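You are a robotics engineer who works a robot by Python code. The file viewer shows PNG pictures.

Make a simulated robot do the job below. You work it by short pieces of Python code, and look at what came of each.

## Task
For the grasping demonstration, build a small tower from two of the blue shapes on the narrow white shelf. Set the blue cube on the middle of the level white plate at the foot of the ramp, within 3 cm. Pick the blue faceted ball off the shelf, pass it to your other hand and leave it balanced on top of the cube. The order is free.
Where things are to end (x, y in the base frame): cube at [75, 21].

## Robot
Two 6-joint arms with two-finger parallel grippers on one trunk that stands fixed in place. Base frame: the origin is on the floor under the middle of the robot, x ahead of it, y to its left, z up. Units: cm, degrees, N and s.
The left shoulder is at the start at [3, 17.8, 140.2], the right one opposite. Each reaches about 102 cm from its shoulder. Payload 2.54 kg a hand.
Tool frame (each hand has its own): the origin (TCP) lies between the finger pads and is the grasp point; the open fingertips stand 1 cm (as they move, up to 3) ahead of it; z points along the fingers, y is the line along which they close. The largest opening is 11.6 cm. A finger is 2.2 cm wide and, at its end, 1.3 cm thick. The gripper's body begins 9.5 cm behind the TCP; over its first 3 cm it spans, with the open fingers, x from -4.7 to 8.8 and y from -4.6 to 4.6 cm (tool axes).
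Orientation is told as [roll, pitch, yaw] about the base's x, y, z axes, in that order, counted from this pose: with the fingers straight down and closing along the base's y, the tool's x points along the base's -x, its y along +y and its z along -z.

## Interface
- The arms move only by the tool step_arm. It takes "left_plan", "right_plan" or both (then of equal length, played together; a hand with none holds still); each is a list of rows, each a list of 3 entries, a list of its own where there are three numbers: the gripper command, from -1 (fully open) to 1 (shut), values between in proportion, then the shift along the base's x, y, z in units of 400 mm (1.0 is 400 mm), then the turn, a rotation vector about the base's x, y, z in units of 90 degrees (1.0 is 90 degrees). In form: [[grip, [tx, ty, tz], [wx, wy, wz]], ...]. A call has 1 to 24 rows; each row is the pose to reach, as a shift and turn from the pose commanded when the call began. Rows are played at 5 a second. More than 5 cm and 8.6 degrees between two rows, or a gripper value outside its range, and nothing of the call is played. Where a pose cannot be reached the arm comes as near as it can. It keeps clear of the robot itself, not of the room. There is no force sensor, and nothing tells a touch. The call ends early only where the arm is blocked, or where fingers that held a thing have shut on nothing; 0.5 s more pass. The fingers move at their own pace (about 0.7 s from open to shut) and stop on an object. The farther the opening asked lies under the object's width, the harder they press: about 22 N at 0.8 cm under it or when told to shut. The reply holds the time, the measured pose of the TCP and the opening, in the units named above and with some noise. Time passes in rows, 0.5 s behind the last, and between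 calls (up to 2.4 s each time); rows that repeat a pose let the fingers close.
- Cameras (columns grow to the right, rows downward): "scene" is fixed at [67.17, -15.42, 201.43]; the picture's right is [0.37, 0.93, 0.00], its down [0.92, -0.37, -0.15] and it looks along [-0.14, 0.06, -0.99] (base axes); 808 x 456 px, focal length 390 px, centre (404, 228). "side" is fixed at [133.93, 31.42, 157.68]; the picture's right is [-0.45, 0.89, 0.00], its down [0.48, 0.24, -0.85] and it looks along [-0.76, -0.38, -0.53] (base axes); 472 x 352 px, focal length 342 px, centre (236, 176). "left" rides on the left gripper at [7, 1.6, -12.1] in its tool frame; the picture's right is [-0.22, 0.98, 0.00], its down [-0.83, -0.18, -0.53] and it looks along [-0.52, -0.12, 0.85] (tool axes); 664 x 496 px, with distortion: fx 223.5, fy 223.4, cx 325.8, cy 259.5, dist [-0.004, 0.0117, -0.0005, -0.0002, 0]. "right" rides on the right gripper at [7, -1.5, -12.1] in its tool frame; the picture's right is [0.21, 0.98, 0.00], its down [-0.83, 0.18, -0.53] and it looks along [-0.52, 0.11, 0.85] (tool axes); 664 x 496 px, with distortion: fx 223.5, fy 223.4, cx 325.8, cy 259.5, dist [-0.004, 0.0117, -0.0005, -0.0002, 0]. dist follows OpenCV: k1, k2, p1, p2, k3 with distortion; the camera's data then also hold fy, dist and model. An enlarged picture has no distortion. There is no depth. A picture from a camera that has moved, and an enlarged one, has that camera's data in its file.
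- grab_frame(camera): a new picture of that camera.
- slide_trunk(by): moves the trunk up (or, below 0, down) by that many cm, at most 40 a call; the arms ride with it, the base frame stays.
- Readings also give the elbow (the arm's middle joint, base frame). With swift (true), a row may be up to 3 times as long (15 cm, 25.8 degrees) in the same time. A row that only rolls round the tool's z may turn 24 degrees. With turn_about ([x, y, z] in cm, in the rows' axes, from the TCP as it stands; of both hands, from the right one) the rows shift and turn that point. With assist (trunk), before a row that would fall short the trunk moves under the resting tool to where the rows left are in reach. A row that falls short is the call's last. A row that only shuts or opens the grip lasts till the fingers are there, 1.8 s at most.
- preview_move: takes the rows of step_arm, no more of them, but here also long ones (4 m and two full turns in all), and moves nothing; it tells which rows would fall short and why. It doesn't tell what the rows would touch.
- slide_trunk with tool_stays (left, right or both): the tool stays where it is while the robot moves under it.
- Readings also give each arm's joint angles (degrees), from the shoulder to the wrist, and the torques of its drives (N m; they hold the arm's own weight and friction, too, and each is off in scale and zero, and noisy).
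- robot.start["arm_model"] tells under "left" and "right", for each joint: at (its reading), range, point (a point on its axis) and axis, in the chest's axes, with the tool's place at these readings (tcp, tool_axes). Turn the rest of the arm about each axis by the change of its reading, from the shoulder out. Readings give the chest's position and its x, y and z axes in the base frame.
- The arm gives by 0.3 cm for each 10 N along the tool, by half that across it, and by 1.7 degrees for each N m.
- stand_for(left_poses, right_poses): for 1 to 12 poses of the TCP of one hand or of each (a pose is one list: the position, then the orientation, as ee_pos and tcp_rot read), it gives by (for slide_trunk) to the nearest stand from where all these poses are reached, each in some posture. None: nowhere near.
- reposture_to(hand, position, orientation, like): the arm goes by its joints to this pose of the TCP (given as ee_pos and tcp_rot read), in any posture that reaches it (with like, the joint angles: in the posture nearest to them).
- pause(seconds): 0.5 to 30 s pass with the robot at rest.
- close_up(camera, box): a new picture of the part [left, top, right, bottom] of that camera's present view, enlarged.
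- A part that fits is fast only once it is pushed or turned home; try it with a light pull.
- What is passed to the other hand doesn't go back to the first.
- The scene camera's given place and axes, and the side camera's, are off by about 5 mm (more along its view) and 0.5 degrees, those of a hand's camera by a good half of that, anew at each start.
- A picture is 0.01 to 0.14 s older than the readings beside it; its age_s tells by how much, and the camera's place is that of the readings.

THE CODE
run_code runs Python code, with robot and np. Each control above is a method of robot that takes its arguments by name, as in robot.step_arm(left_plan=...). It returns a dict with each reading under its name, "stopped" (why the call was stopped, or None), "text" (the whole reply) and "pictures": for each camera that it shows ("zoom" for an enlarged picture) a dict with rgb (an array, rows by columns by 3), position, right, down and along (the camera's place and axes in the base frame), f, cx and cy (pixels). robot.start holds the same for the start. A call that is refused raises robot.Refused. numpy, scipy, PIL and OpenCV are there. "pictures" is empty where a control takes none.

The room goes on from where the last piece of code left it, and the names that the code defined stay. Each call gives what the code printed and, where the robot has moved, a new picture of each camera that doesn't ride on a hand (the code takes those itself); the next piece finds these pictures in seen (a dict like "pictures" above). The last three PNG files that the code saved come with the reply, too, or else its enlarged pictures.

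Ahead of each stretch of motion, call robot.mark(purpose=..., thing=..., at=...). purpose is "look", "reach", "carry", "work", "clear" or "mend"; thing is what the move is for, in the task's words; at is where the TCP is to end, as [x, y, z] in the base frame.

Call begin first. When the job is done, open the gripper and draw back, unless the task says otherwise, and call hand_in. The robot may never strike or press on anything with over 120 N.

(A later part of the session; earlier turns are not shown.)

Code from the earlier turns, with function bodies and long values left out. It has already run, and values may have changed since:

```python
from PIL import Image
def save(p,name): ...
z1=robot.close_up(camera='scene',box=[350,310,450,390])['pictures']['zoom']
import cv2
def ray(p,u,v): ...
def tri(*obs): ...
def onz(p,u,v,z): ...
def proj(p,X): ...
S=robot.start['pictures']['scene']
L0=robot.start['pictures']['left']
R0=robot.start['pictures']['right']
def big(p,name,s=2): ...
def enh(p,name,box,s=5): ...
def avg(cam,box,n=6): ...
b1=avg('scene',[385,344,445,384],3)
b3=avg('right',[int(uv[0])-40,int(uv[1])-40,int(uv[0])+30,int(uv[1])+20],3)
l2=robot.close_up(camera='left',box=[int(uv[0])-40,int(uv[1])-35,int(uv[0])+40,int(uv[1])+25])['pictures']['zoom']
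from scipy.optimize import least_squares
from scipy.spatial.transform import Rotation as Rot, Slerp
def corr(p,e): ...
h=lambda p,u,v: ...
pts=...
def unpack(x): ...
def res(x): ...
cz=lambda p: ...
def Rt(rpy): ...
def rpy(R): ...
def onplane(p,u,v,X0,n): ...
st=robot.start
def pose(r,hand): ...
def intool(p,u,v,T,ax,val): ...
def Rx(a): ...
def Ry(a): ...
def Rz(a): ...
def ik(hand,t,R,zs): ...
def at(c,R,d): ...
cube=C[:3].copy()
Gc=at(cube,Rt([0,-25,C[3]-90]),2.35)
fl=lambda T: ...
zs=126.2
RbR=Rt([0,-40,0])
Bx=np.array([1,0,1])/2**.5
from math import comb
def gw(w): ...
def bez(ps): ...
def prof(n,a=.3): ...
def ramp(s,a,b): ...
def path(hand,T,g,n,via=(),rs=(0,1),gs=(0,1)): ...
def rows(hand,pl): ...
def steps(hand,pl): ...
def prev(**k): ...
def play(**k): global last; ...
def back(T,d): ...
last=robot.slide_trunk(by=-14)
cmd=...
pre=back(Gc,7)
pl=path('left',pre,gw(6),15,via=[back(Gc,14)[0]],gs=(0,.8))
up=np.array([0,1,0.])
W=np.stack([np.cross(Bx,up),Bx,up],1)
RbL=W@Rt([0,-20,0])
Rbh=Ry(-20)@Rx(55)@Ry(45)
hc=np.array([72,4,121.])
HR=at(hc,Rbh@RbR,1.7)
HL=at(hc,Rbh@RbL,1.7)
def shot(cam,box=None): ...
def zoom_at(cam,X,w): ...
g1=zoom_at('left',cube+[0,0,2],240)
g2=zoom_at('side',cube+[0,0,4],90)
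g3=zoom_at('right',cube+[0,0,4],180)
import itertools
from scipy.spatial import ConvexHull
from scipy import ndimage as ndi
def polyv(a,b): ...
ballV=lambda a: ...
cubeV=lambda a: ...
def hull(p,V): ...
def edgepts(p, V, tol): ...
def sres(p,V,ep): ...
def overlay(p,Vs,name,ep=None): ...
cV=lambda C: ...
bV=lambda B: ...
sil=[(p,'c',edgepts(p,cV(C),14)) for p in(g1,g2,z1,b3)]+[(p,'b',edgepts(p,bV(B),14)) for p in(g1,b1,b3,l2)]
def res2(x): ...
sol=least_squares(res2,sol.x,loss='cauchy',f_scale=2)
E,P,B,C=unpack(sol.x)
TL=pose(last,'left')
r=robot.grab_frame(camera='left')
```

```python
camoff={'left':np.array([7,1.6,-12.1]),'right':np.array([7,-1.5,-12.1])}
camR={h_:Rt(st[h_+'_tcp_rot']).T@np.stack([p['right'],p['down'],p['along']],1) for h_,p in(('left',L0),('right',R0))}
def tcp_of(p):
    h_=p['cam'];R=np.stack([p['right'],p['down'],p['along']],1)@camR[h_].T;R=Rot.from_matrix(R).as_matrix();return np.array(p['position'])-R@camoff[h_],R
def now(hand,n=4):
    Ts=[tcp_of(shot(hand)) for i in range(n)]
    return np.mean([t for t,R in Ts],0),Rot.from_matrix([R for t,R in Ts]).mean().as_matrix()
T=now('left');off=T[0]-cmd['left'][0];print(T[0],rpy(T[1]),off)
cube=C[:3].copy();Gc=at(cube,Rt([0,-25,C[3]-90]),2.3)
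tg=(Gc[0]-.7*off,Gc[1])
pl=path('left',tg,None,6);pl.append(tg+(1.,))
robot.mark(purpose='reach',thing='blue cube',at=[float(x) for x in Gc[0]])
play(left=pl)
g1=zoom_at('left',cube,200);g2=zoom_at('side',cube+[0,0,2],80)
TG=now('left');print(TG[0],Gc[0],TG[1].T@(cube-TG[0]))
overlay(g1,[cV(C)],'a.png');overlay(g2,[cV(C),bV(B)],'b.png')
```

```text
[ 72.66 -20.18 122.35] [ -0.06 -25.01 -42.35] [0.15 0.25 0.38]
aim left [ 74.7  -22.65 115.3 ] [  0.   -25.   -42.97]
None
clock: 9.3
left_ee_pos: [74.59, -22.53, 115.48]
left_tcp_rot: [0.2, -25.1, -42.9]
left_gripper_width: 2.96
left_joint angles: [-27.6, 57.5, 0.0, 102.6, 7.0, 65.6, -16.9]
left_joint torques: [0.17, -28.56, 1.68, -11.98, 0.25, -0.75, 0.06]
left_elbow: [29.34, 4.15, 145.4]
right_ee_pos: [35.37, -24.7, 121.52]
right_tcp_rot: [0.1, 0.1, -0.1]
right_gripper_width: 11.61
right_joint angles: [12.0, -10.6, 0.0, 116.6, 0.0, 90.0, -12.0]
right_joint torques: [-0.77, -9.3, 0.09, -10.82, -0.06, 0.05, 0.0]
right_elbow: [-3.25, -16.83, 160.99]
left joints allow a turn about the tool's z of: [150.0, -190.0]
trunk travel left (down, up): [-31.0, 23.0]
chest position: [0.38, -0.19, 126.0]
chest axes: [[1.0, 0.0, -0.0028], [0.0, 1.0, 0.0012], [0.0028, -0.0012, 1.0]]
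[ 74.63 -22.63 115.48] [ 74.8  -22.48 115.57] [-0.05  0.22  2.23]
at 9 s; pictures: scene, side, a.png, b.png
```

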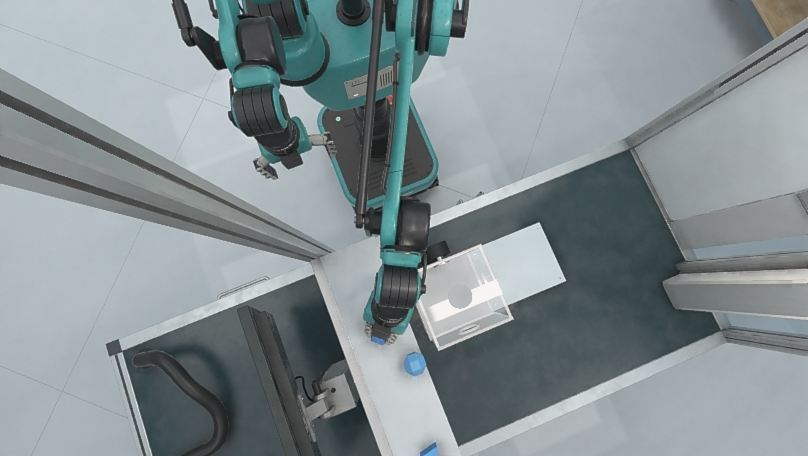

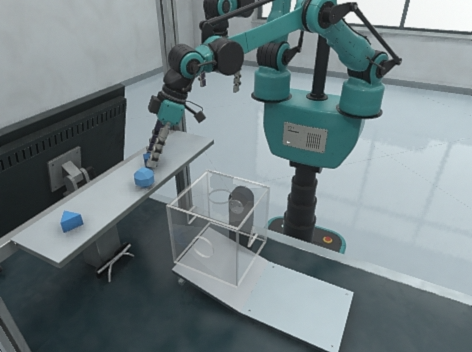

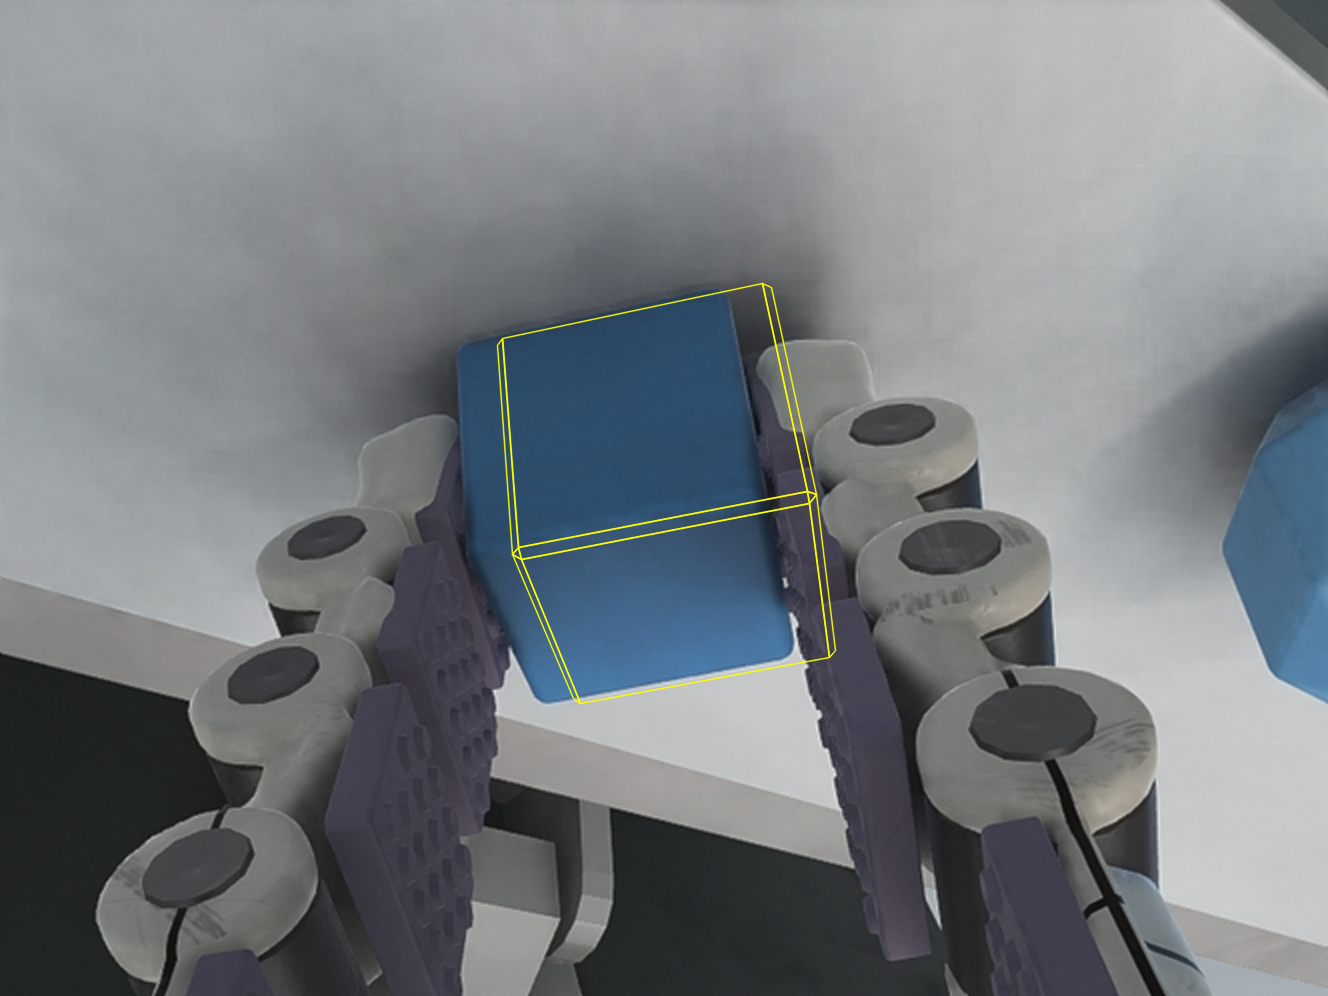

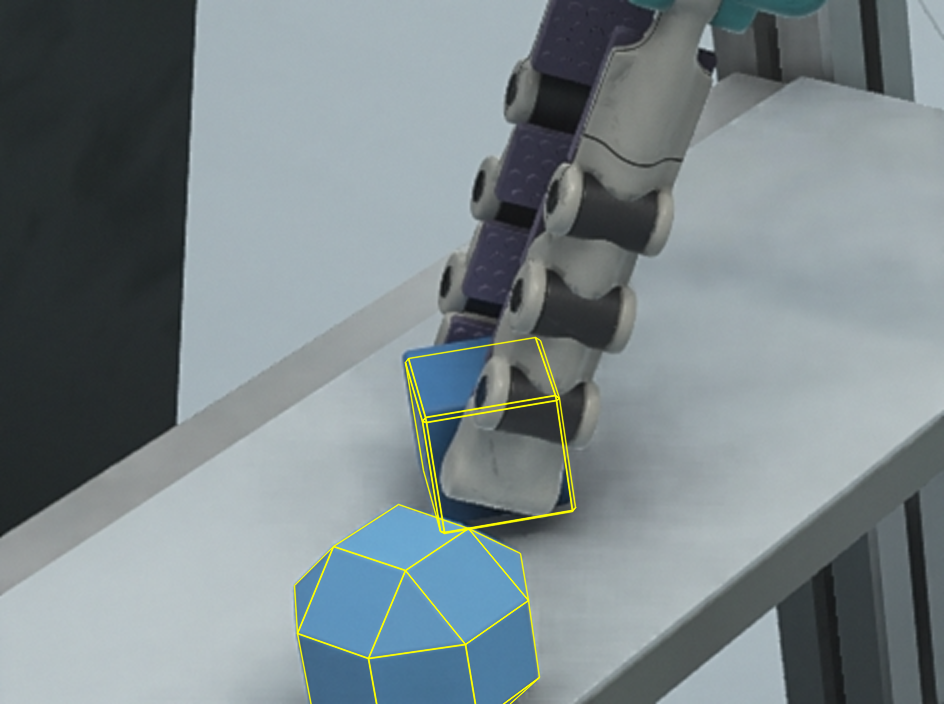

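```python
goal=np.array([74.8,20.5,81.64])
cin=np.array([-.05,-.1,2.23]);Rp=Rt([0,-25,0]);Pc=(goal+[0,0,1.47]-Rp@cin,Rp)
pl=path('left',(Pc[0]+[0,0,3],Rp),None,24,via=[[73.5,-22,129],[72,-5,124],[73.5,25,130],[73.9,20.6,112]],rs=(.08,.65))
print(np.array([p[0] for p in pl]));r=prev(left=pl)
ok=all(p[0][2]>117 or p[0][1]>14 or p[0][1]<-20 for p in pl);print(ok)
if ok and 'every row' in r['text']:
    robot.mark(purpose='carry',thing='blue cube',at=[float(x) for x in Pc[0]])
    play(left=pl)
    g1=shot('left');g2=zoom_at('side',goal+[0,0,3],150);g3=zoom_at('scene',goal,200)
    big(g1,'a.png');big(g2,'b.png');big(g3,'c.png')
```

```text
[[ 74.66 -22.62 115.74]
 [ 74.53 -22.44 117.01]
 [ 74.31 -21.79 118.98]
 [ 74.   -20.12 121.17]
 [ 73.69 -17.3  122.93]
 [ 73.44 -13.73 124.05]
 [ 73.27  -9.8  124.66]
 [ 73.16  -5.78 124.86]
 [ 73.11  -1.75 124.72]
 [ 73.11   2.25 124.23]
 [ 73.14   6.18 123.33]
 [ 73.22   9.95 121.91]
 [ 73.33  13.4  119.83]
 [ 73.45  16.27 117.02]
 [ 73.57  18.35 113.58]
 [ 73.67  19.64 109.77]
 [ 73.74  20.33 105.8 ]
 [ 73.78  20.63 101.83]
 [ 73.81  20.7   98.08]
 [ 73.82  20.68  94.72]
 [ 73.82  20.63  91.94]
 [ 73.82  20.61  89.84]
 [ 73.81  20.6   88.55]
 [ 73.81  20.6   88.11]]
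{'left': (np.float64(4.03), np.float64(4.01))}
every row is in reach
True
aim left [73.81 20.6  88.11] [ -0. -25.   0.]
None
clock: 15.4
left_ee_pos: [73.67, 20.56, 88.19]
left_tcp_rot: [0.0, -24.8, -0.1]
left_gripper_width: 2.96
left_joint angles: [2.7, 69.4, 0.0, 148.8, 1.2, 65.0, -3.0]
left_joint torques: [0.08, -26.23, 1.48, -7.4, 0.22, -0.97, 0.06]
left_elbow: [36.03, 19.51, 138.42]
right_ee_pos: [35.34, -24.58, 121.46]
right_tcp_rot: [0.0, 0.1, -0.1]
right_gripper_width: 11.61
right_joint angles: [12.1, -10.6, 0.0, 116.6, 0.0, 90.0, -12.0]
right_joint torques: [-0.79, -9.75, 0.08, -10.97, -0.04, 0.07, 0.01]
right_elbow: [-3.25, -16.83, 160.99]
left joints allow a turn about the tool's z of: [170.0, -170.0]
trunk travel left (down, up): [-31.0, 23.0]
chest position: [0.39, 0.09, 126.08]
chest axes: [[1.0, 0.0, -0.0028], [0.0, 1.0, 0.0001], [0.0028, -0.0001, 1.0]]
at 15 s; pictures: scene, side, a.png, b.png, c.png
```

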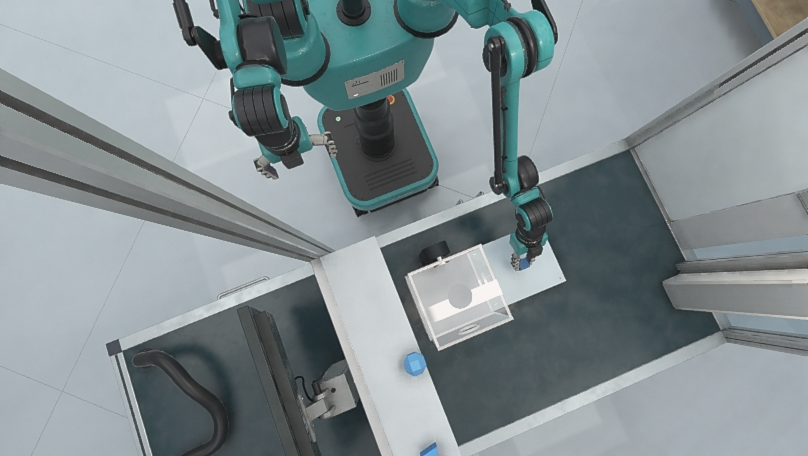

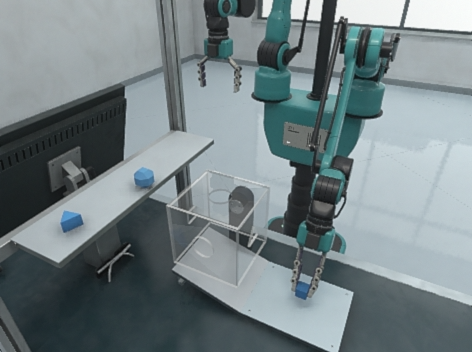

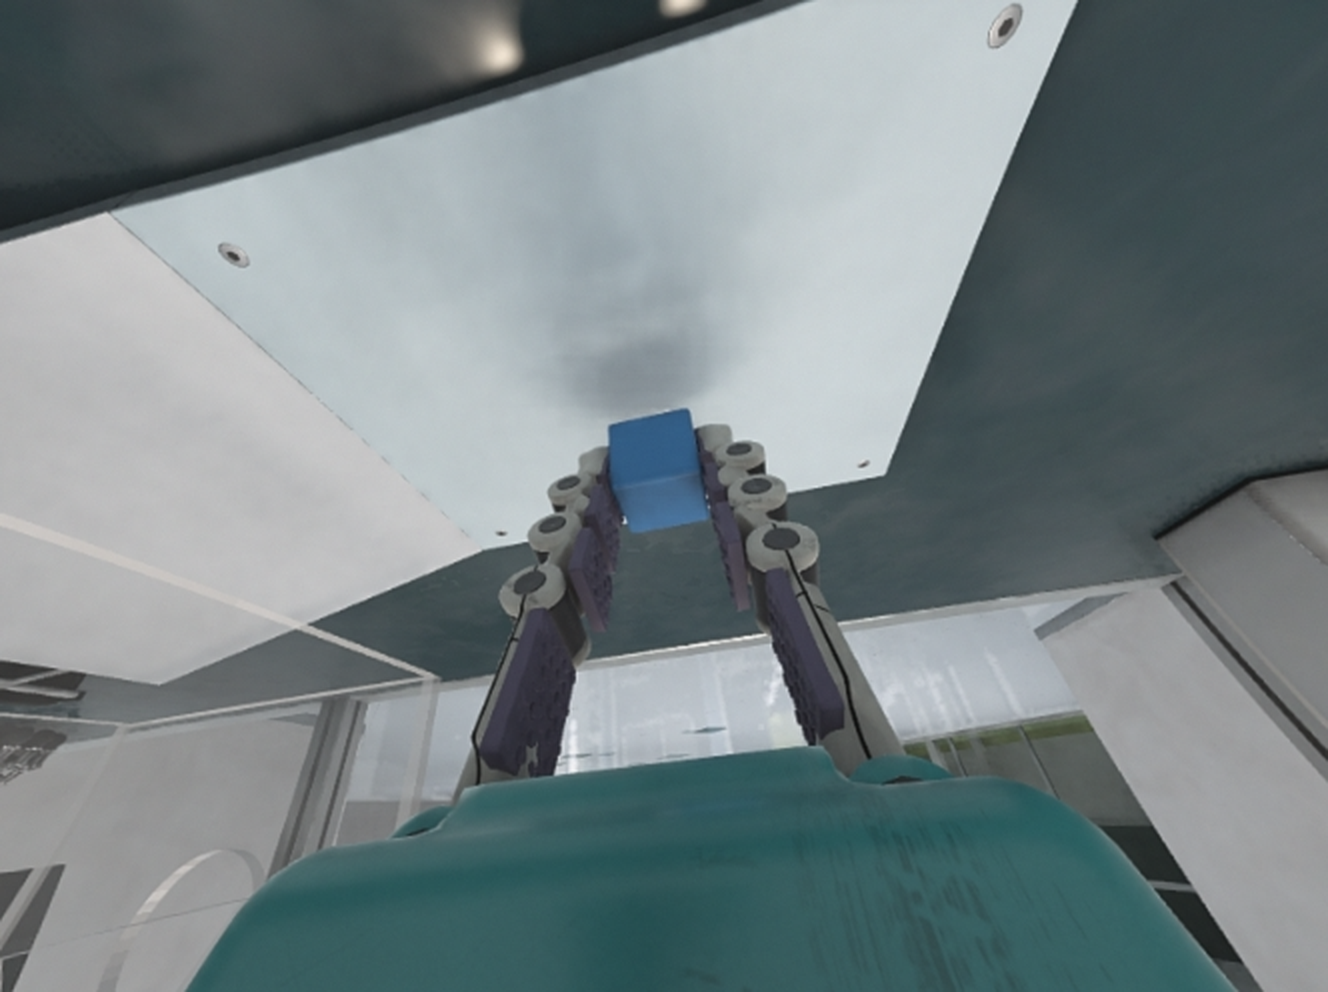

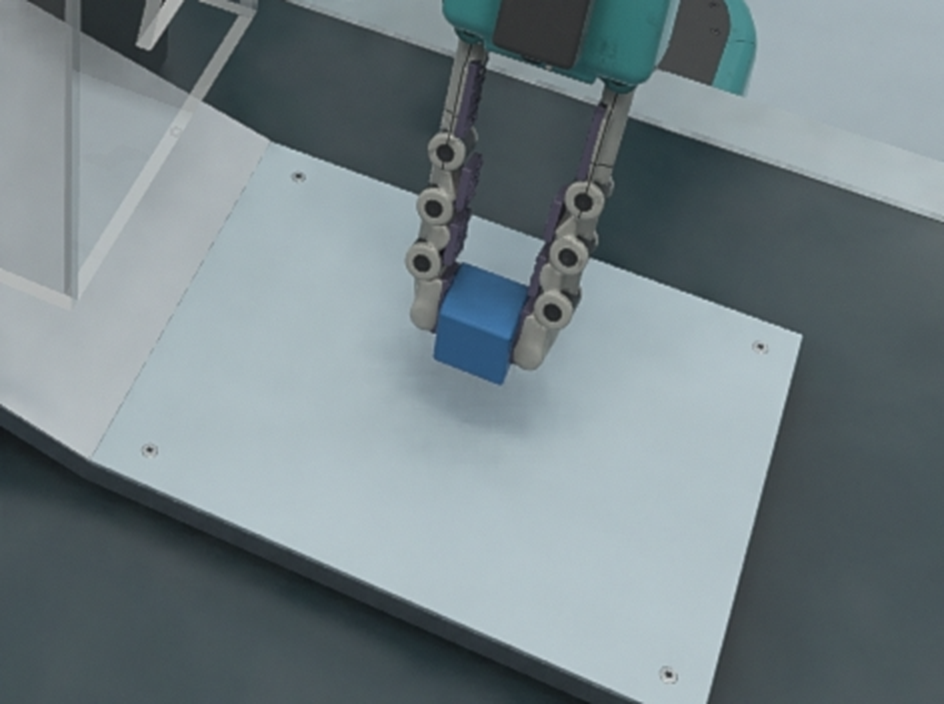

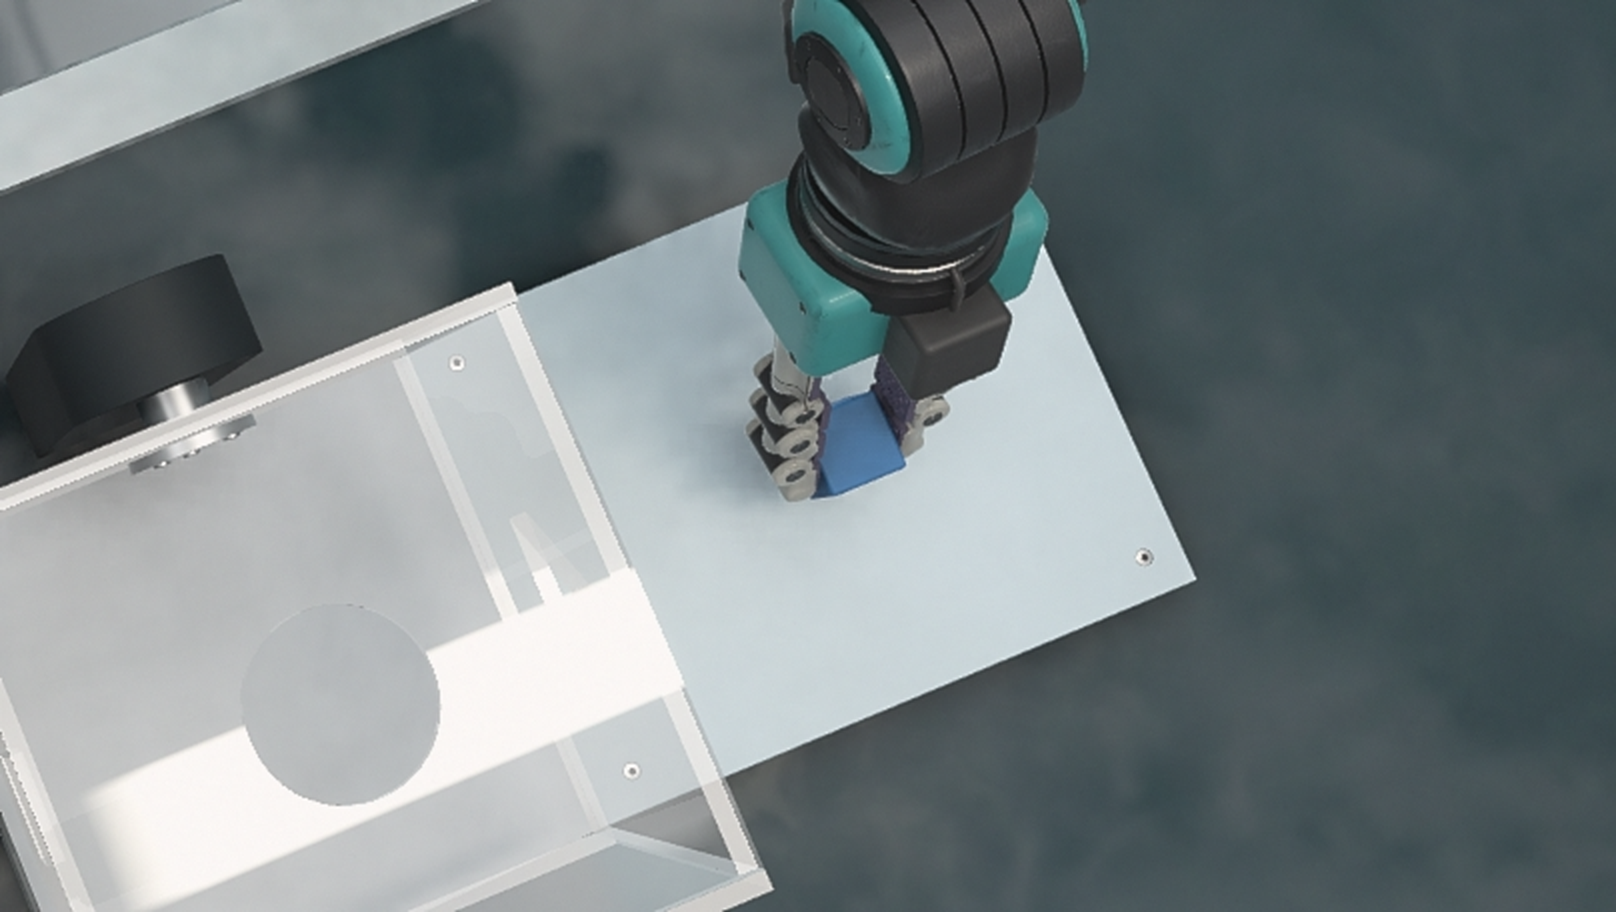

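```python
for n,u,v in(('s1',1005,26),('s2',863,465),('s3',501,534),('s4',234,255)):
    print(n,proj(cz(g1),P[n])*2,(u,v));pts[n].append(h(g1,u,v))
for n,u,v in(('s1',760,347),('s2',668,675),('s3',149.5,450.5),('s4',299,177)):pts[n].append(h(g2,u,v))
for n,u,v in(('s2',1144,557),('s3',632,771.5),('s4',457,363)):pts[n].append(h(g3,u,v))
sol=least_squares(res2,sol.x,loss='cauchy',f_scale=2);E,P,B,C=unpack(sol.x);print(E,P,B,C,sep='\n')
def fit6(ps,V0,c,R,tols=(20,10),rot=True,cams=None):
    c=np.array(c,float)
    for tol in tols:
        eps=[edgepts(p,c+V0@R.T,tol) for p in ps]
        def f(x):
            V=c+x[:3]+V0@(Rot.from_rotvec(x[3:]).as_matrix()@R).T
            return np.concatenate([sres(cz(p),V,e)/.04 for p,e in zip(ps,eps) if len(e)]+[x[:3]/2,x[3:]/(np.array([.3,.3,.3]) if rot else np.array([1e-4,1e-4,.3]))])
        s=least_squares(f,np.zeros(6),loss='soft_l1');s=least_squares(f,s.x,loss='cauchy');c=c+s.x[:3];R=Rot.from_rotvec(s.x[3:]).as_matrix()@R
    print(' fit',c,Rot.from_matrix(R).as_euler('xyz',degrees=True),[len(e) for e in eps],'med',np.median(np.abs(s.fun)).round(2))
    return c,R,eps
T=now('left');c0=T[0]+T[1]@cin;print('expected',c0,'off',T[0]-cmd['left'][0])
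ps=[zoom_at('left',c0,150),zoom_at('side',c0,70),zoom_at('scene',c0,120)]
c,R,eps=fit6(ps,cubeV(1.48),c0,np.eye(3));fit6(ps[:1],cubeV(1.48),c0,np.eye(3))
print('plate',np.mean([P[n] for n in('s1','s2','s3','s4')],0))
overlay(ps[0],[c+cubeV(1.48)@R.T],'a.png',eps[0]);overlay(ps[1],[c+cubeV(1.48)@R.T],'b.png',eps[1])
```

```text
s1 [[1023.64   17.73]] (1005, 26)
s2 [[867.92 467.21]] (863, 465)
s3 [[501.12 536.13]] (501, 534)
s4 [[228.27 254.14]] (234, 255)
{'scene': array([ 0.19,  0.07,  0.43, -0.44,  0.51, -0.11]), 'side': array([-0.08,  0.09, -0.52, -0.28, -0.21, -0.05]), 'left': array([-0.33,  0.19,  0.01, -0.05, -0.13, -0.14]), 'right': array([ 0.11,  0.15,  0.52,  0.05, -0.19, -0.15])}
{'s1': array([66.74, 30.69, 81.37]), 's2': array([83.24, 30.7 , 81.37]), 's3': array([83.24,  9.46, 81.37]), 's4': array([66.75,  9.49, 81.37]), 't1': array([ 65.37,   6.41, 108.2 ]), 't2': array([ 84.17,   6.37, 108.3 ]), 't3': array([ 84.06, -12.56, 108.47]), 't4': array([ 65.32, -12.69, 108.28]), 'sh': array([ 54.36, -16.53, 111.97])}
[ 83.71 -18.51 114.21  -2.23   2.23   0.93]
[ 75.73 -23.21 113.45  47.02   1.44]
expected [74.58 20.38 86.09] off [-0.21 -0.12 -0.02]
 fit [74.8  20.36 85.99] [-0.42  0.36 -0.26] [100, 44, 22] med 0.16
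 fit [74.78 20.37 86.  ] [-0.13  0.48  0.03] [101] med 0.1
plate [74.99 20.08 81.37]
at 15 s; pictures: a.png, b.png
```

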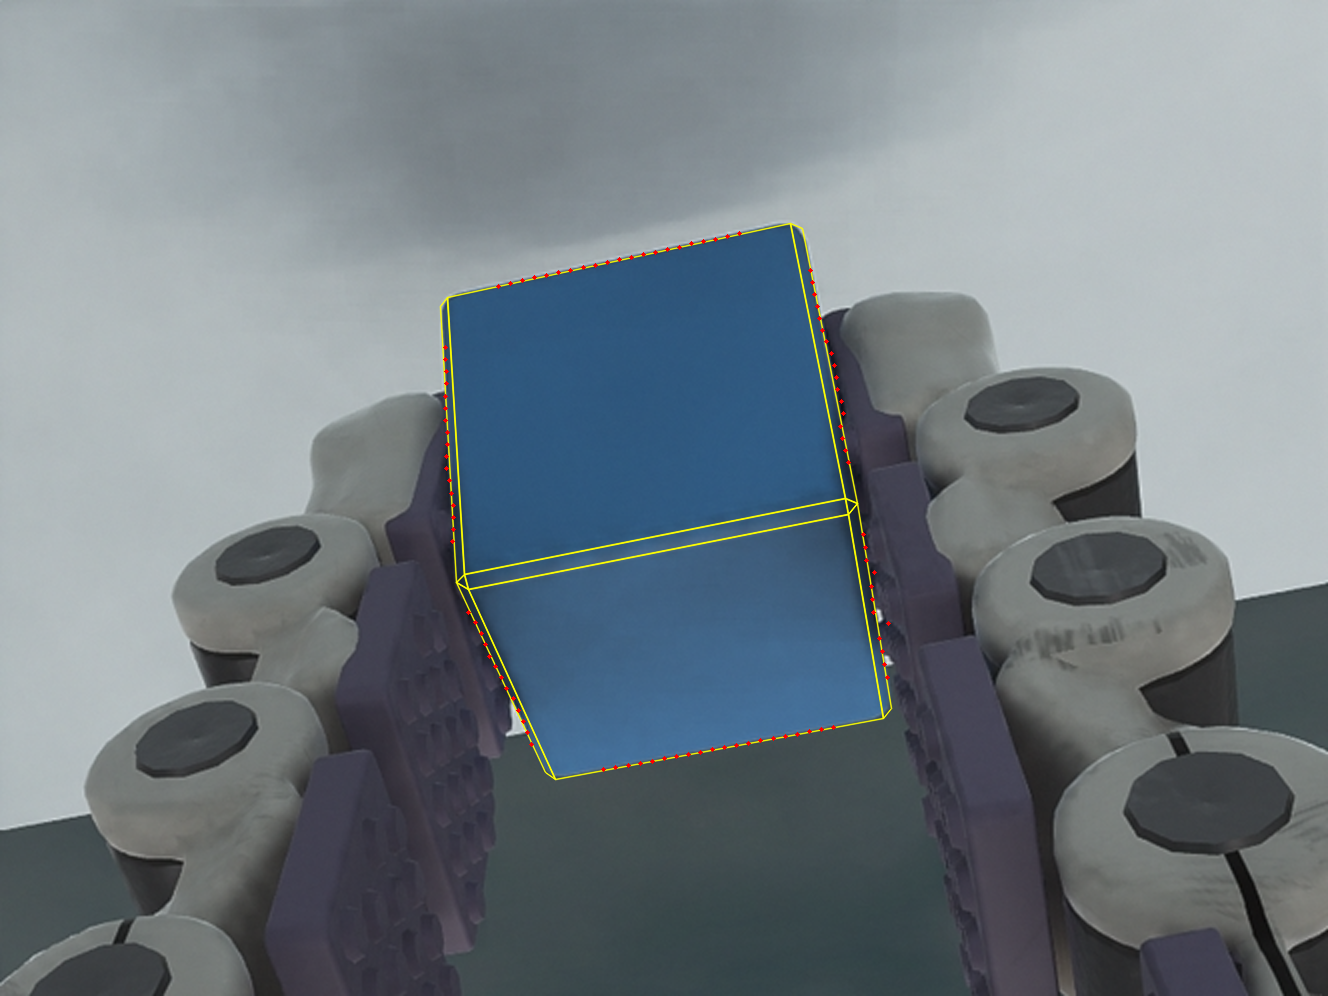

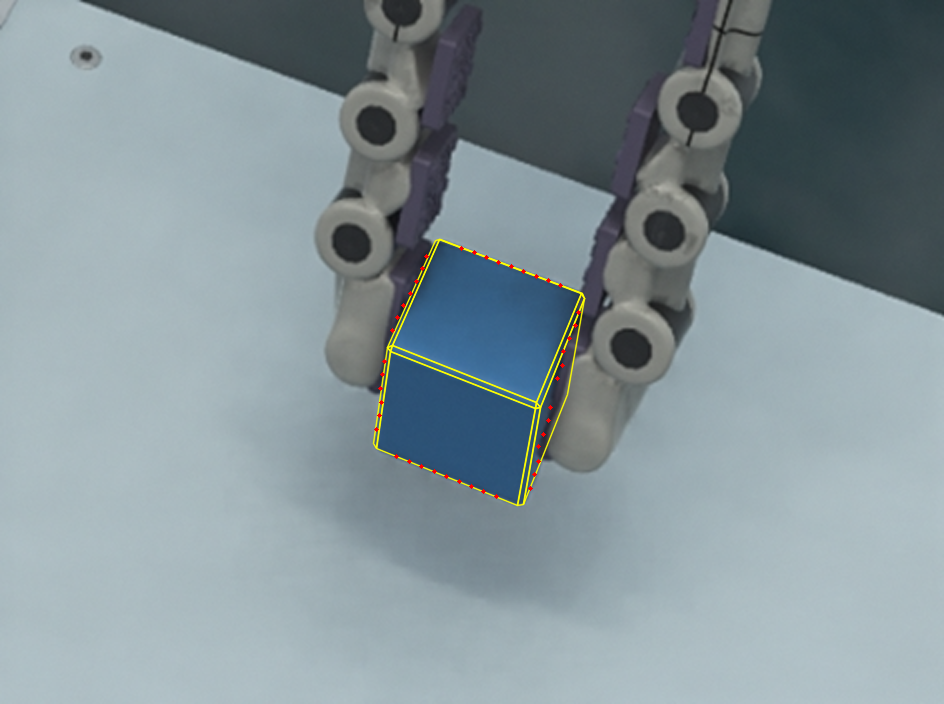

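```python
tg=(cmd['left'][0]+[.2,.05,-3.2],Rp)
robot.mark(purpose='carry',thing='blue cube',at=[float(x) for x in tg[0]])
play(left=path('left',tg,None,5))
c0=c+[.2,.05,-3.15]
ps=[zoom_at('left',c0,150),zoom_at('side',c0,70),zoom_at('scene',c0,120)]
c,R,eps=fit6(ps,cubeV(1.48),c0,np.eye(3));print('gap',c[2]-1.48-P['s1'][2])
big(ps[0],'a.png',1);big(ps[1],'b.png')
```

```text
aim left [74.01 20.65 84.91] [  0. -25.  -0.]
None
clock: 16.8
left_ee_pos: [73.83, 20.69, 85.12]
left_tcp_rot: [0.0, -24.8, -0.1]
left_gripper_width: 2.96
left_joint angles: [2.7, 73.9, 0.0, 150.1, 1.3, 64.9, -3.1]
left_joint torques: [0.4, -26.34, 2.08, -7.64, 0.08, -0.73, 0.0]
left_elbow: [37.18, 19.37, 136.1]
right_ee_pos: [35.34, -24.58, 121.46]
right_tcp_rot: [0.0, 0.1, -0.1]
right_gripper_width: 11.61
right_joint angles: [12.1, -10.6, 0.0, 116.6, 0.0, 89.9, -12.0]
right_joint torques: [-0.95, -9.8, 0.1, -10.81, -0.06, 0.08, 0.0]
right_elbow: [-3.66, -16.48, 160.95]
left joints allow a turn about the tool's z of: [170.0, -170.0]
trunk travel left (down, up): [-31.0, 23.0]
chest position: [0.39, 0.1, 126.08]
chest axes: [[1.0, 0.0, -0.0029], [0.0, 1.0, 0.0], [0.0029, 0.0, 1.0]]
 fit [75.1  20.49 83.06] [ 0.77 -1.87  1.08] [99, 43, 24] med 0.31
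gap 0.21214188012822888
at 17 s; pictures: scene, side, a.png, b.png
```

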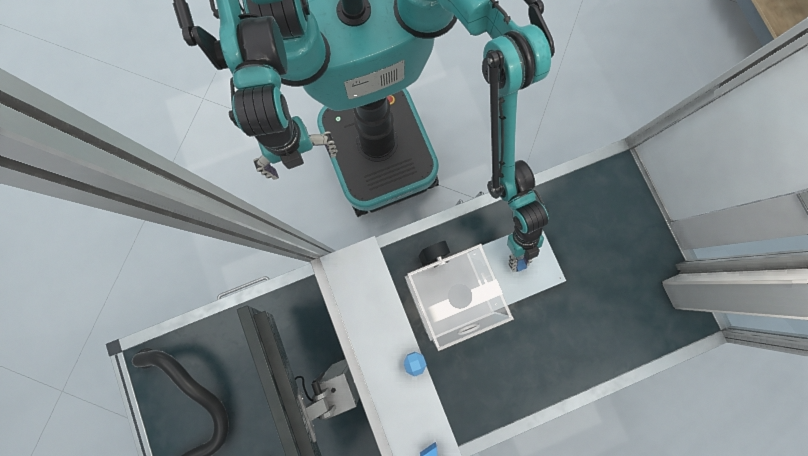

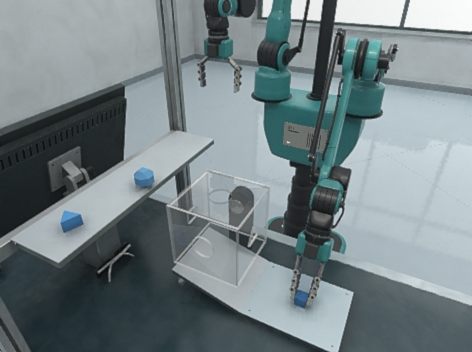

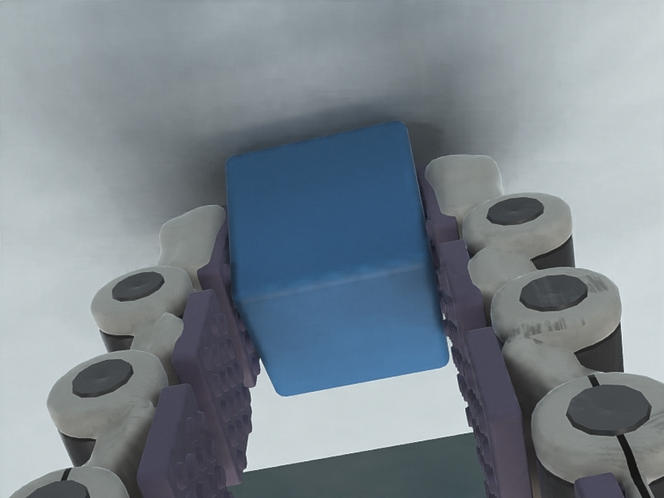

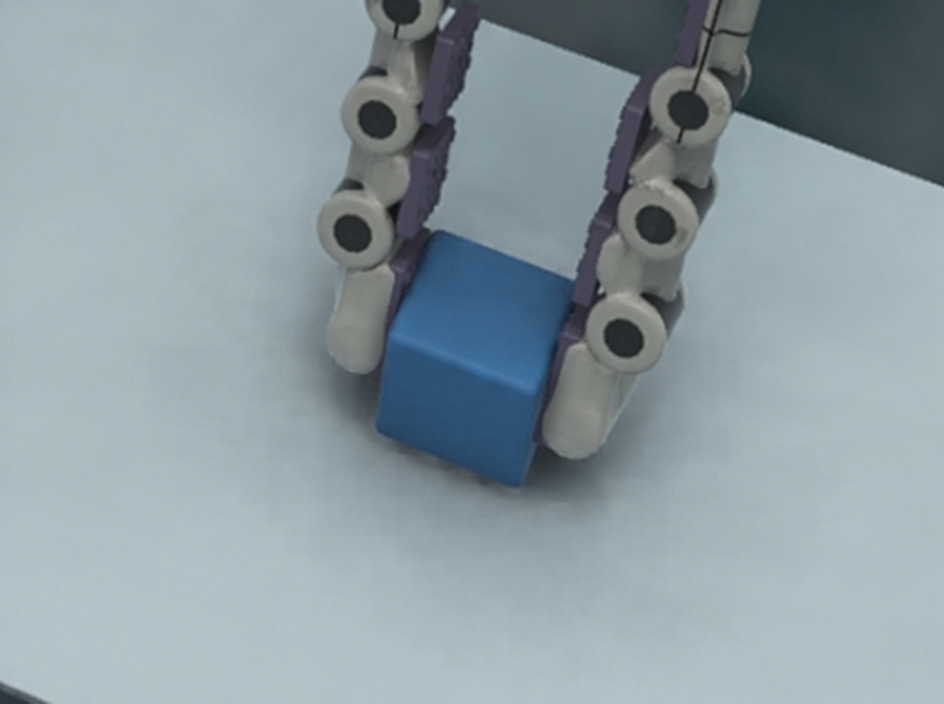

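```python
T2=now('left');gap=3.14-(T[0][2]-T2[0][2]);print(T2[0],gap)
dz=float(np.clip(gap+.04,0,.25));t=cmd['left'][0]-[0,0,dz]
pl=[(t,Rp,1.),(t,Rp,gw(7.5))]
end=t+[-2.5,0,12]
pl+=[(t+(end-t)*s,Rp,gw(7.5)) for s in prof(6)]
robot.mark(purpose='clear',thing='blue cube',at=[float(x) for x in end])
play(left=pl)
c0=np.array([75.05,20.45,82.9])
ps=[zoom_at('left',c0,120),zoom_at('side',c0,70),zoom_at('scene',c0,120)]
cubeP,cubeR,eps=fit6(ps,cubeV(1.48),c0,np.eye(3),rot=False)
overlay(ps[0],[cubeP+cubeV(1.48)@cubeR.T],'a.png',eps[0])
g3=shot('scene',[150,0,400,190]);big(g3,'b.png')
g2=shot('side',[170,0,330,120]);big(g2,'c.png')
```

```text
[73.8  20.61 85.27] 0.3224855807549427
aim left [71.51 20.65 96.66] [  0. -25.   0.]
None
clock: 19.5
left_ee_pos: [71.35, 20.51, 96.88]
left_tcp_rot: [0.0, -24.7, -0.1]
left_gripper_width: 7.57
left_joint angles: [2.8, 55.6, 0.0, 145.2, 1.3, 65.1, -3.1]
left_joint torques: [0.29, -25.19, 1.69, -7.75, 0.09, -0.83, -0.03]
left_elbow: [32.29, 19.32, 146.27]
right_ee_pos: [35.37, -24.58, 121.45]
right_tcp_rot: [0.0, 0.1, -0.1]
right_gripper_width: 11.61
right_joint angles: [12.1, -10.6, 0.0, 116.6, 0.0, 90.0, -12.0]
right_joint torques: [-0.81, -10.35, 0.09, -11.28, -0.02, 0.03, -0.05]
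right_elbow: [-3.37, -16.62, 160.62]
left joints allow a turn about the tool's z of: [170.0, -170.0]
trunk travel left (down, up): [-31.0, 23.0]
chest position: [0.39, 0.1, 126.08]
chest axes: [[1.0, 0.0, -0.0029], [0.0, 1.0, 0.0], [0.0029, 0.0, 1.0]]
 fit [75.18 20.55 83.01] [-0.   -0.   -0.34] [84, 42, 29] med 0.32
at 20 s; pictures: scene, side, a.png, b.png, c.png
```

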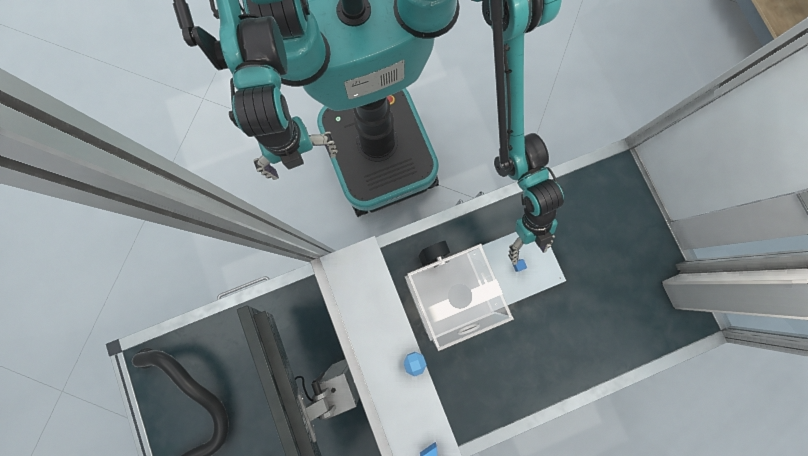

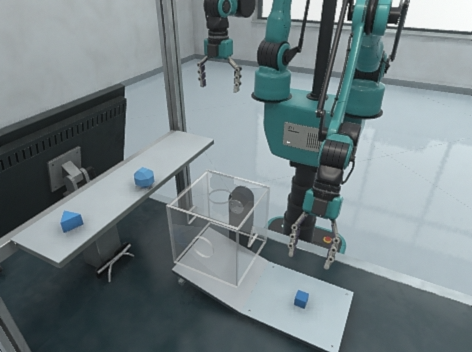

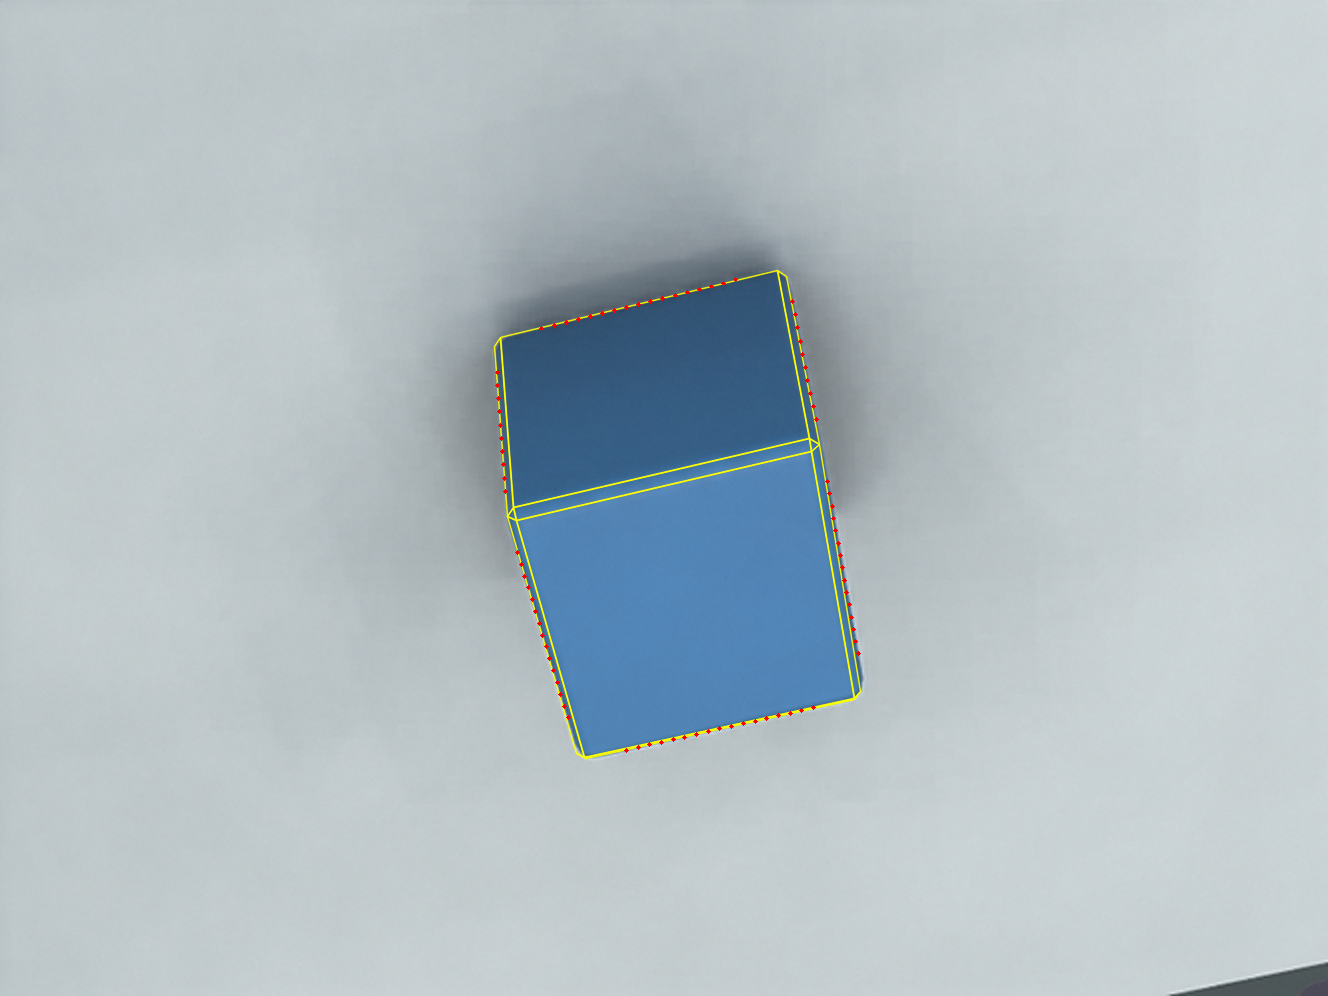

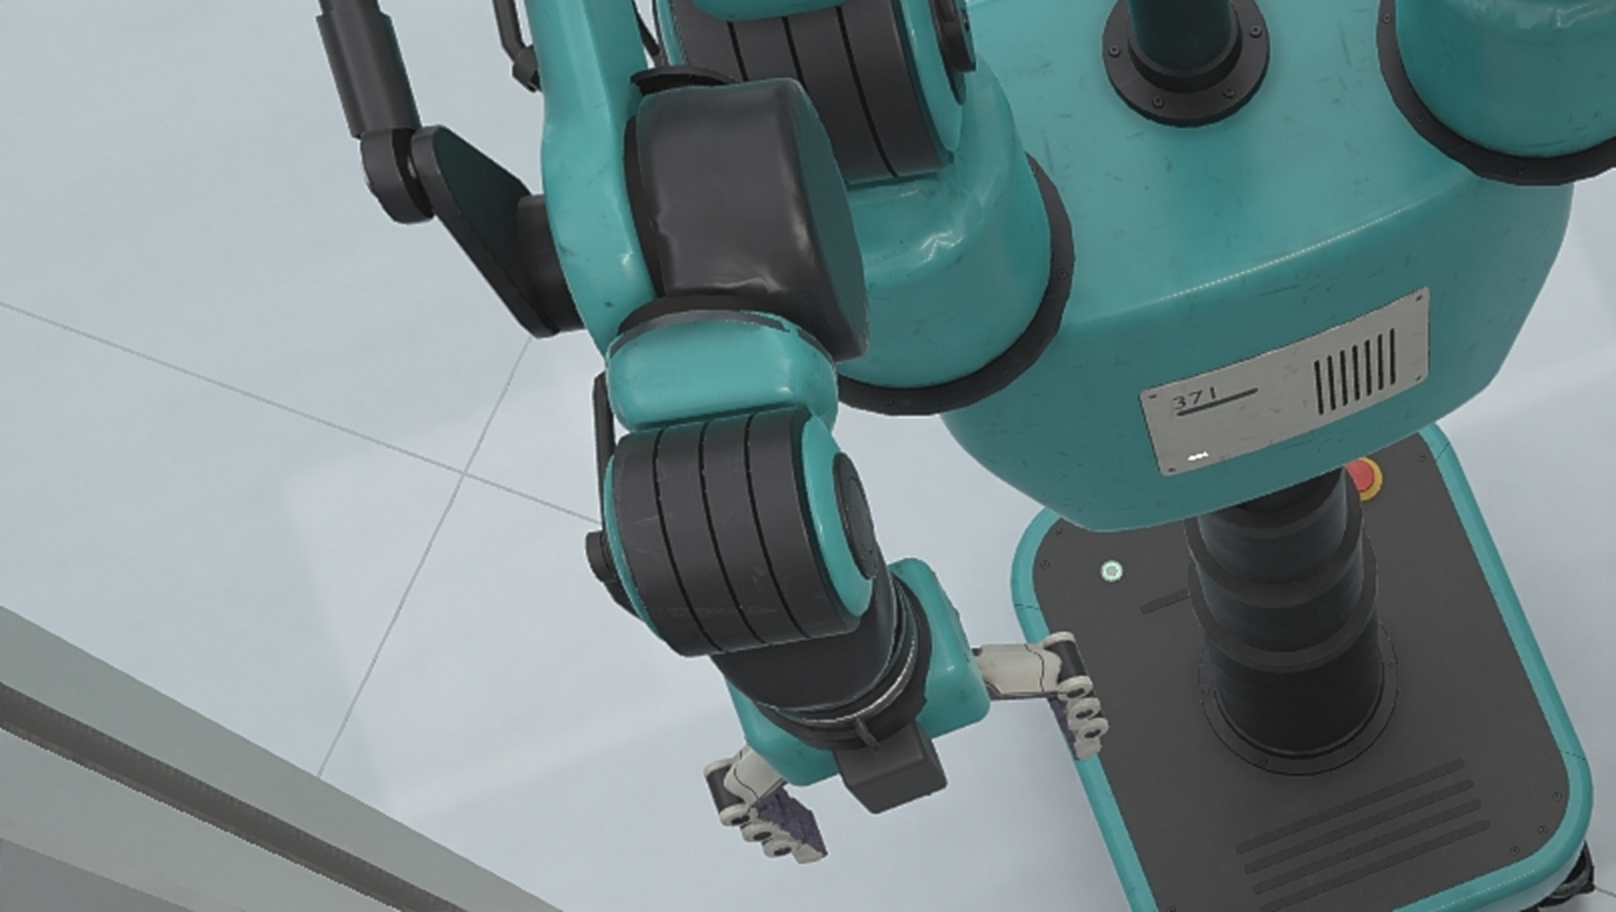

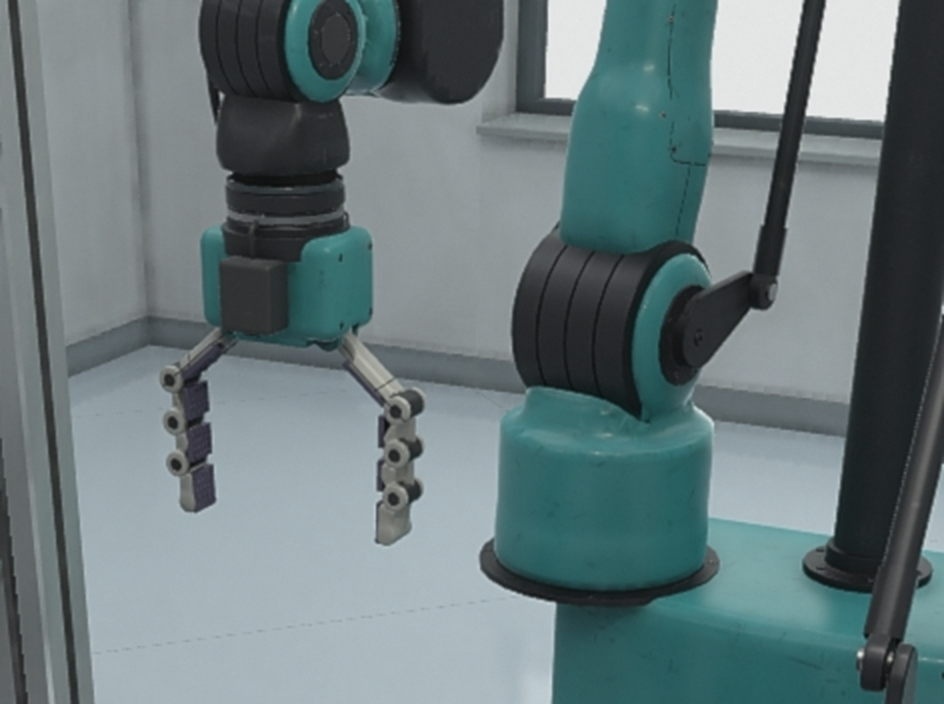

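```python
q,ch=ik('left',*now('left'),126.1);print(ch)
k1=zoom_at('scene',ch[2]+[0,-3,3],130);k2=zoom_at('side',ch[2]+[0,-3,3],90)
big(k1,'a.png');big(k2,'b.png')
TR=now('right');q,chR=ik('right',*TR,126.1);print(q,chR)
rad=Rz(q[0])[:,0];lat=Rz(q[0])[:,1]
for u,v in((533,333),(368,185),(350,130)):
    print([(z,((onz(cz(g3),u/2,v/2,chR[2][2]+z)-chR[2])@np.stack([rad,lat],1)).round(1)) for z in(0,3,6,8)])
im=np.asarray(seen['scene']['rgb']).astype(np.uint8);im=cv2.resize(im,None,fx=2,fy=2)
for x,y in((54.4,-27.6),(49.9,-27.6),(54.4,-32.1)):
    a,b=proj(cz(S),[[x,y,112],[x,y,180]])*2;cv2.line(im,tuple(a.astype(int).tolist()),tuple(b.astype(int).tolist()),(255,0,0),1)
Image.fromarray(im).save('c.png')
```

```text
[array([  3. ,  17.8, 126.1]), array([ 32.31,  19.17, 145.83]), array([ 51.16,  20.06, 119.19]), array([ 61.15,  20.53, 119.19])]
[-12.25  -9.12 117.61  -0.05  90.2  -12.16] [array([  3. , -17.8, 126.1]), array([ -2.48, -16.61, 161.01]), array([ 25.78, -22.75, 145.88]), array([ 35.56, -24.87, 145.88])]
[(0, array([ 2.3, -5.7])), (3, array([ 4.3, -4.5])), (6, array([ 6.3, -3.3])), (8, array([ 7.6, -2.5]))]
[(0, array([ -3.6, -10.4])), (3, array([-1.3, -8.9])), (6, array([ 1. , -7.5])), (8, array([ 2.6, -6.5]))]
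[(0, array([ -5.6, -10.8])), (3, array([-3.2, -9.3])), (6, array([-0.7, -7.8])), (8, array([ 0.9, -6.9]))]
at 20 s; pictures: a.png, b.png, c.png
```

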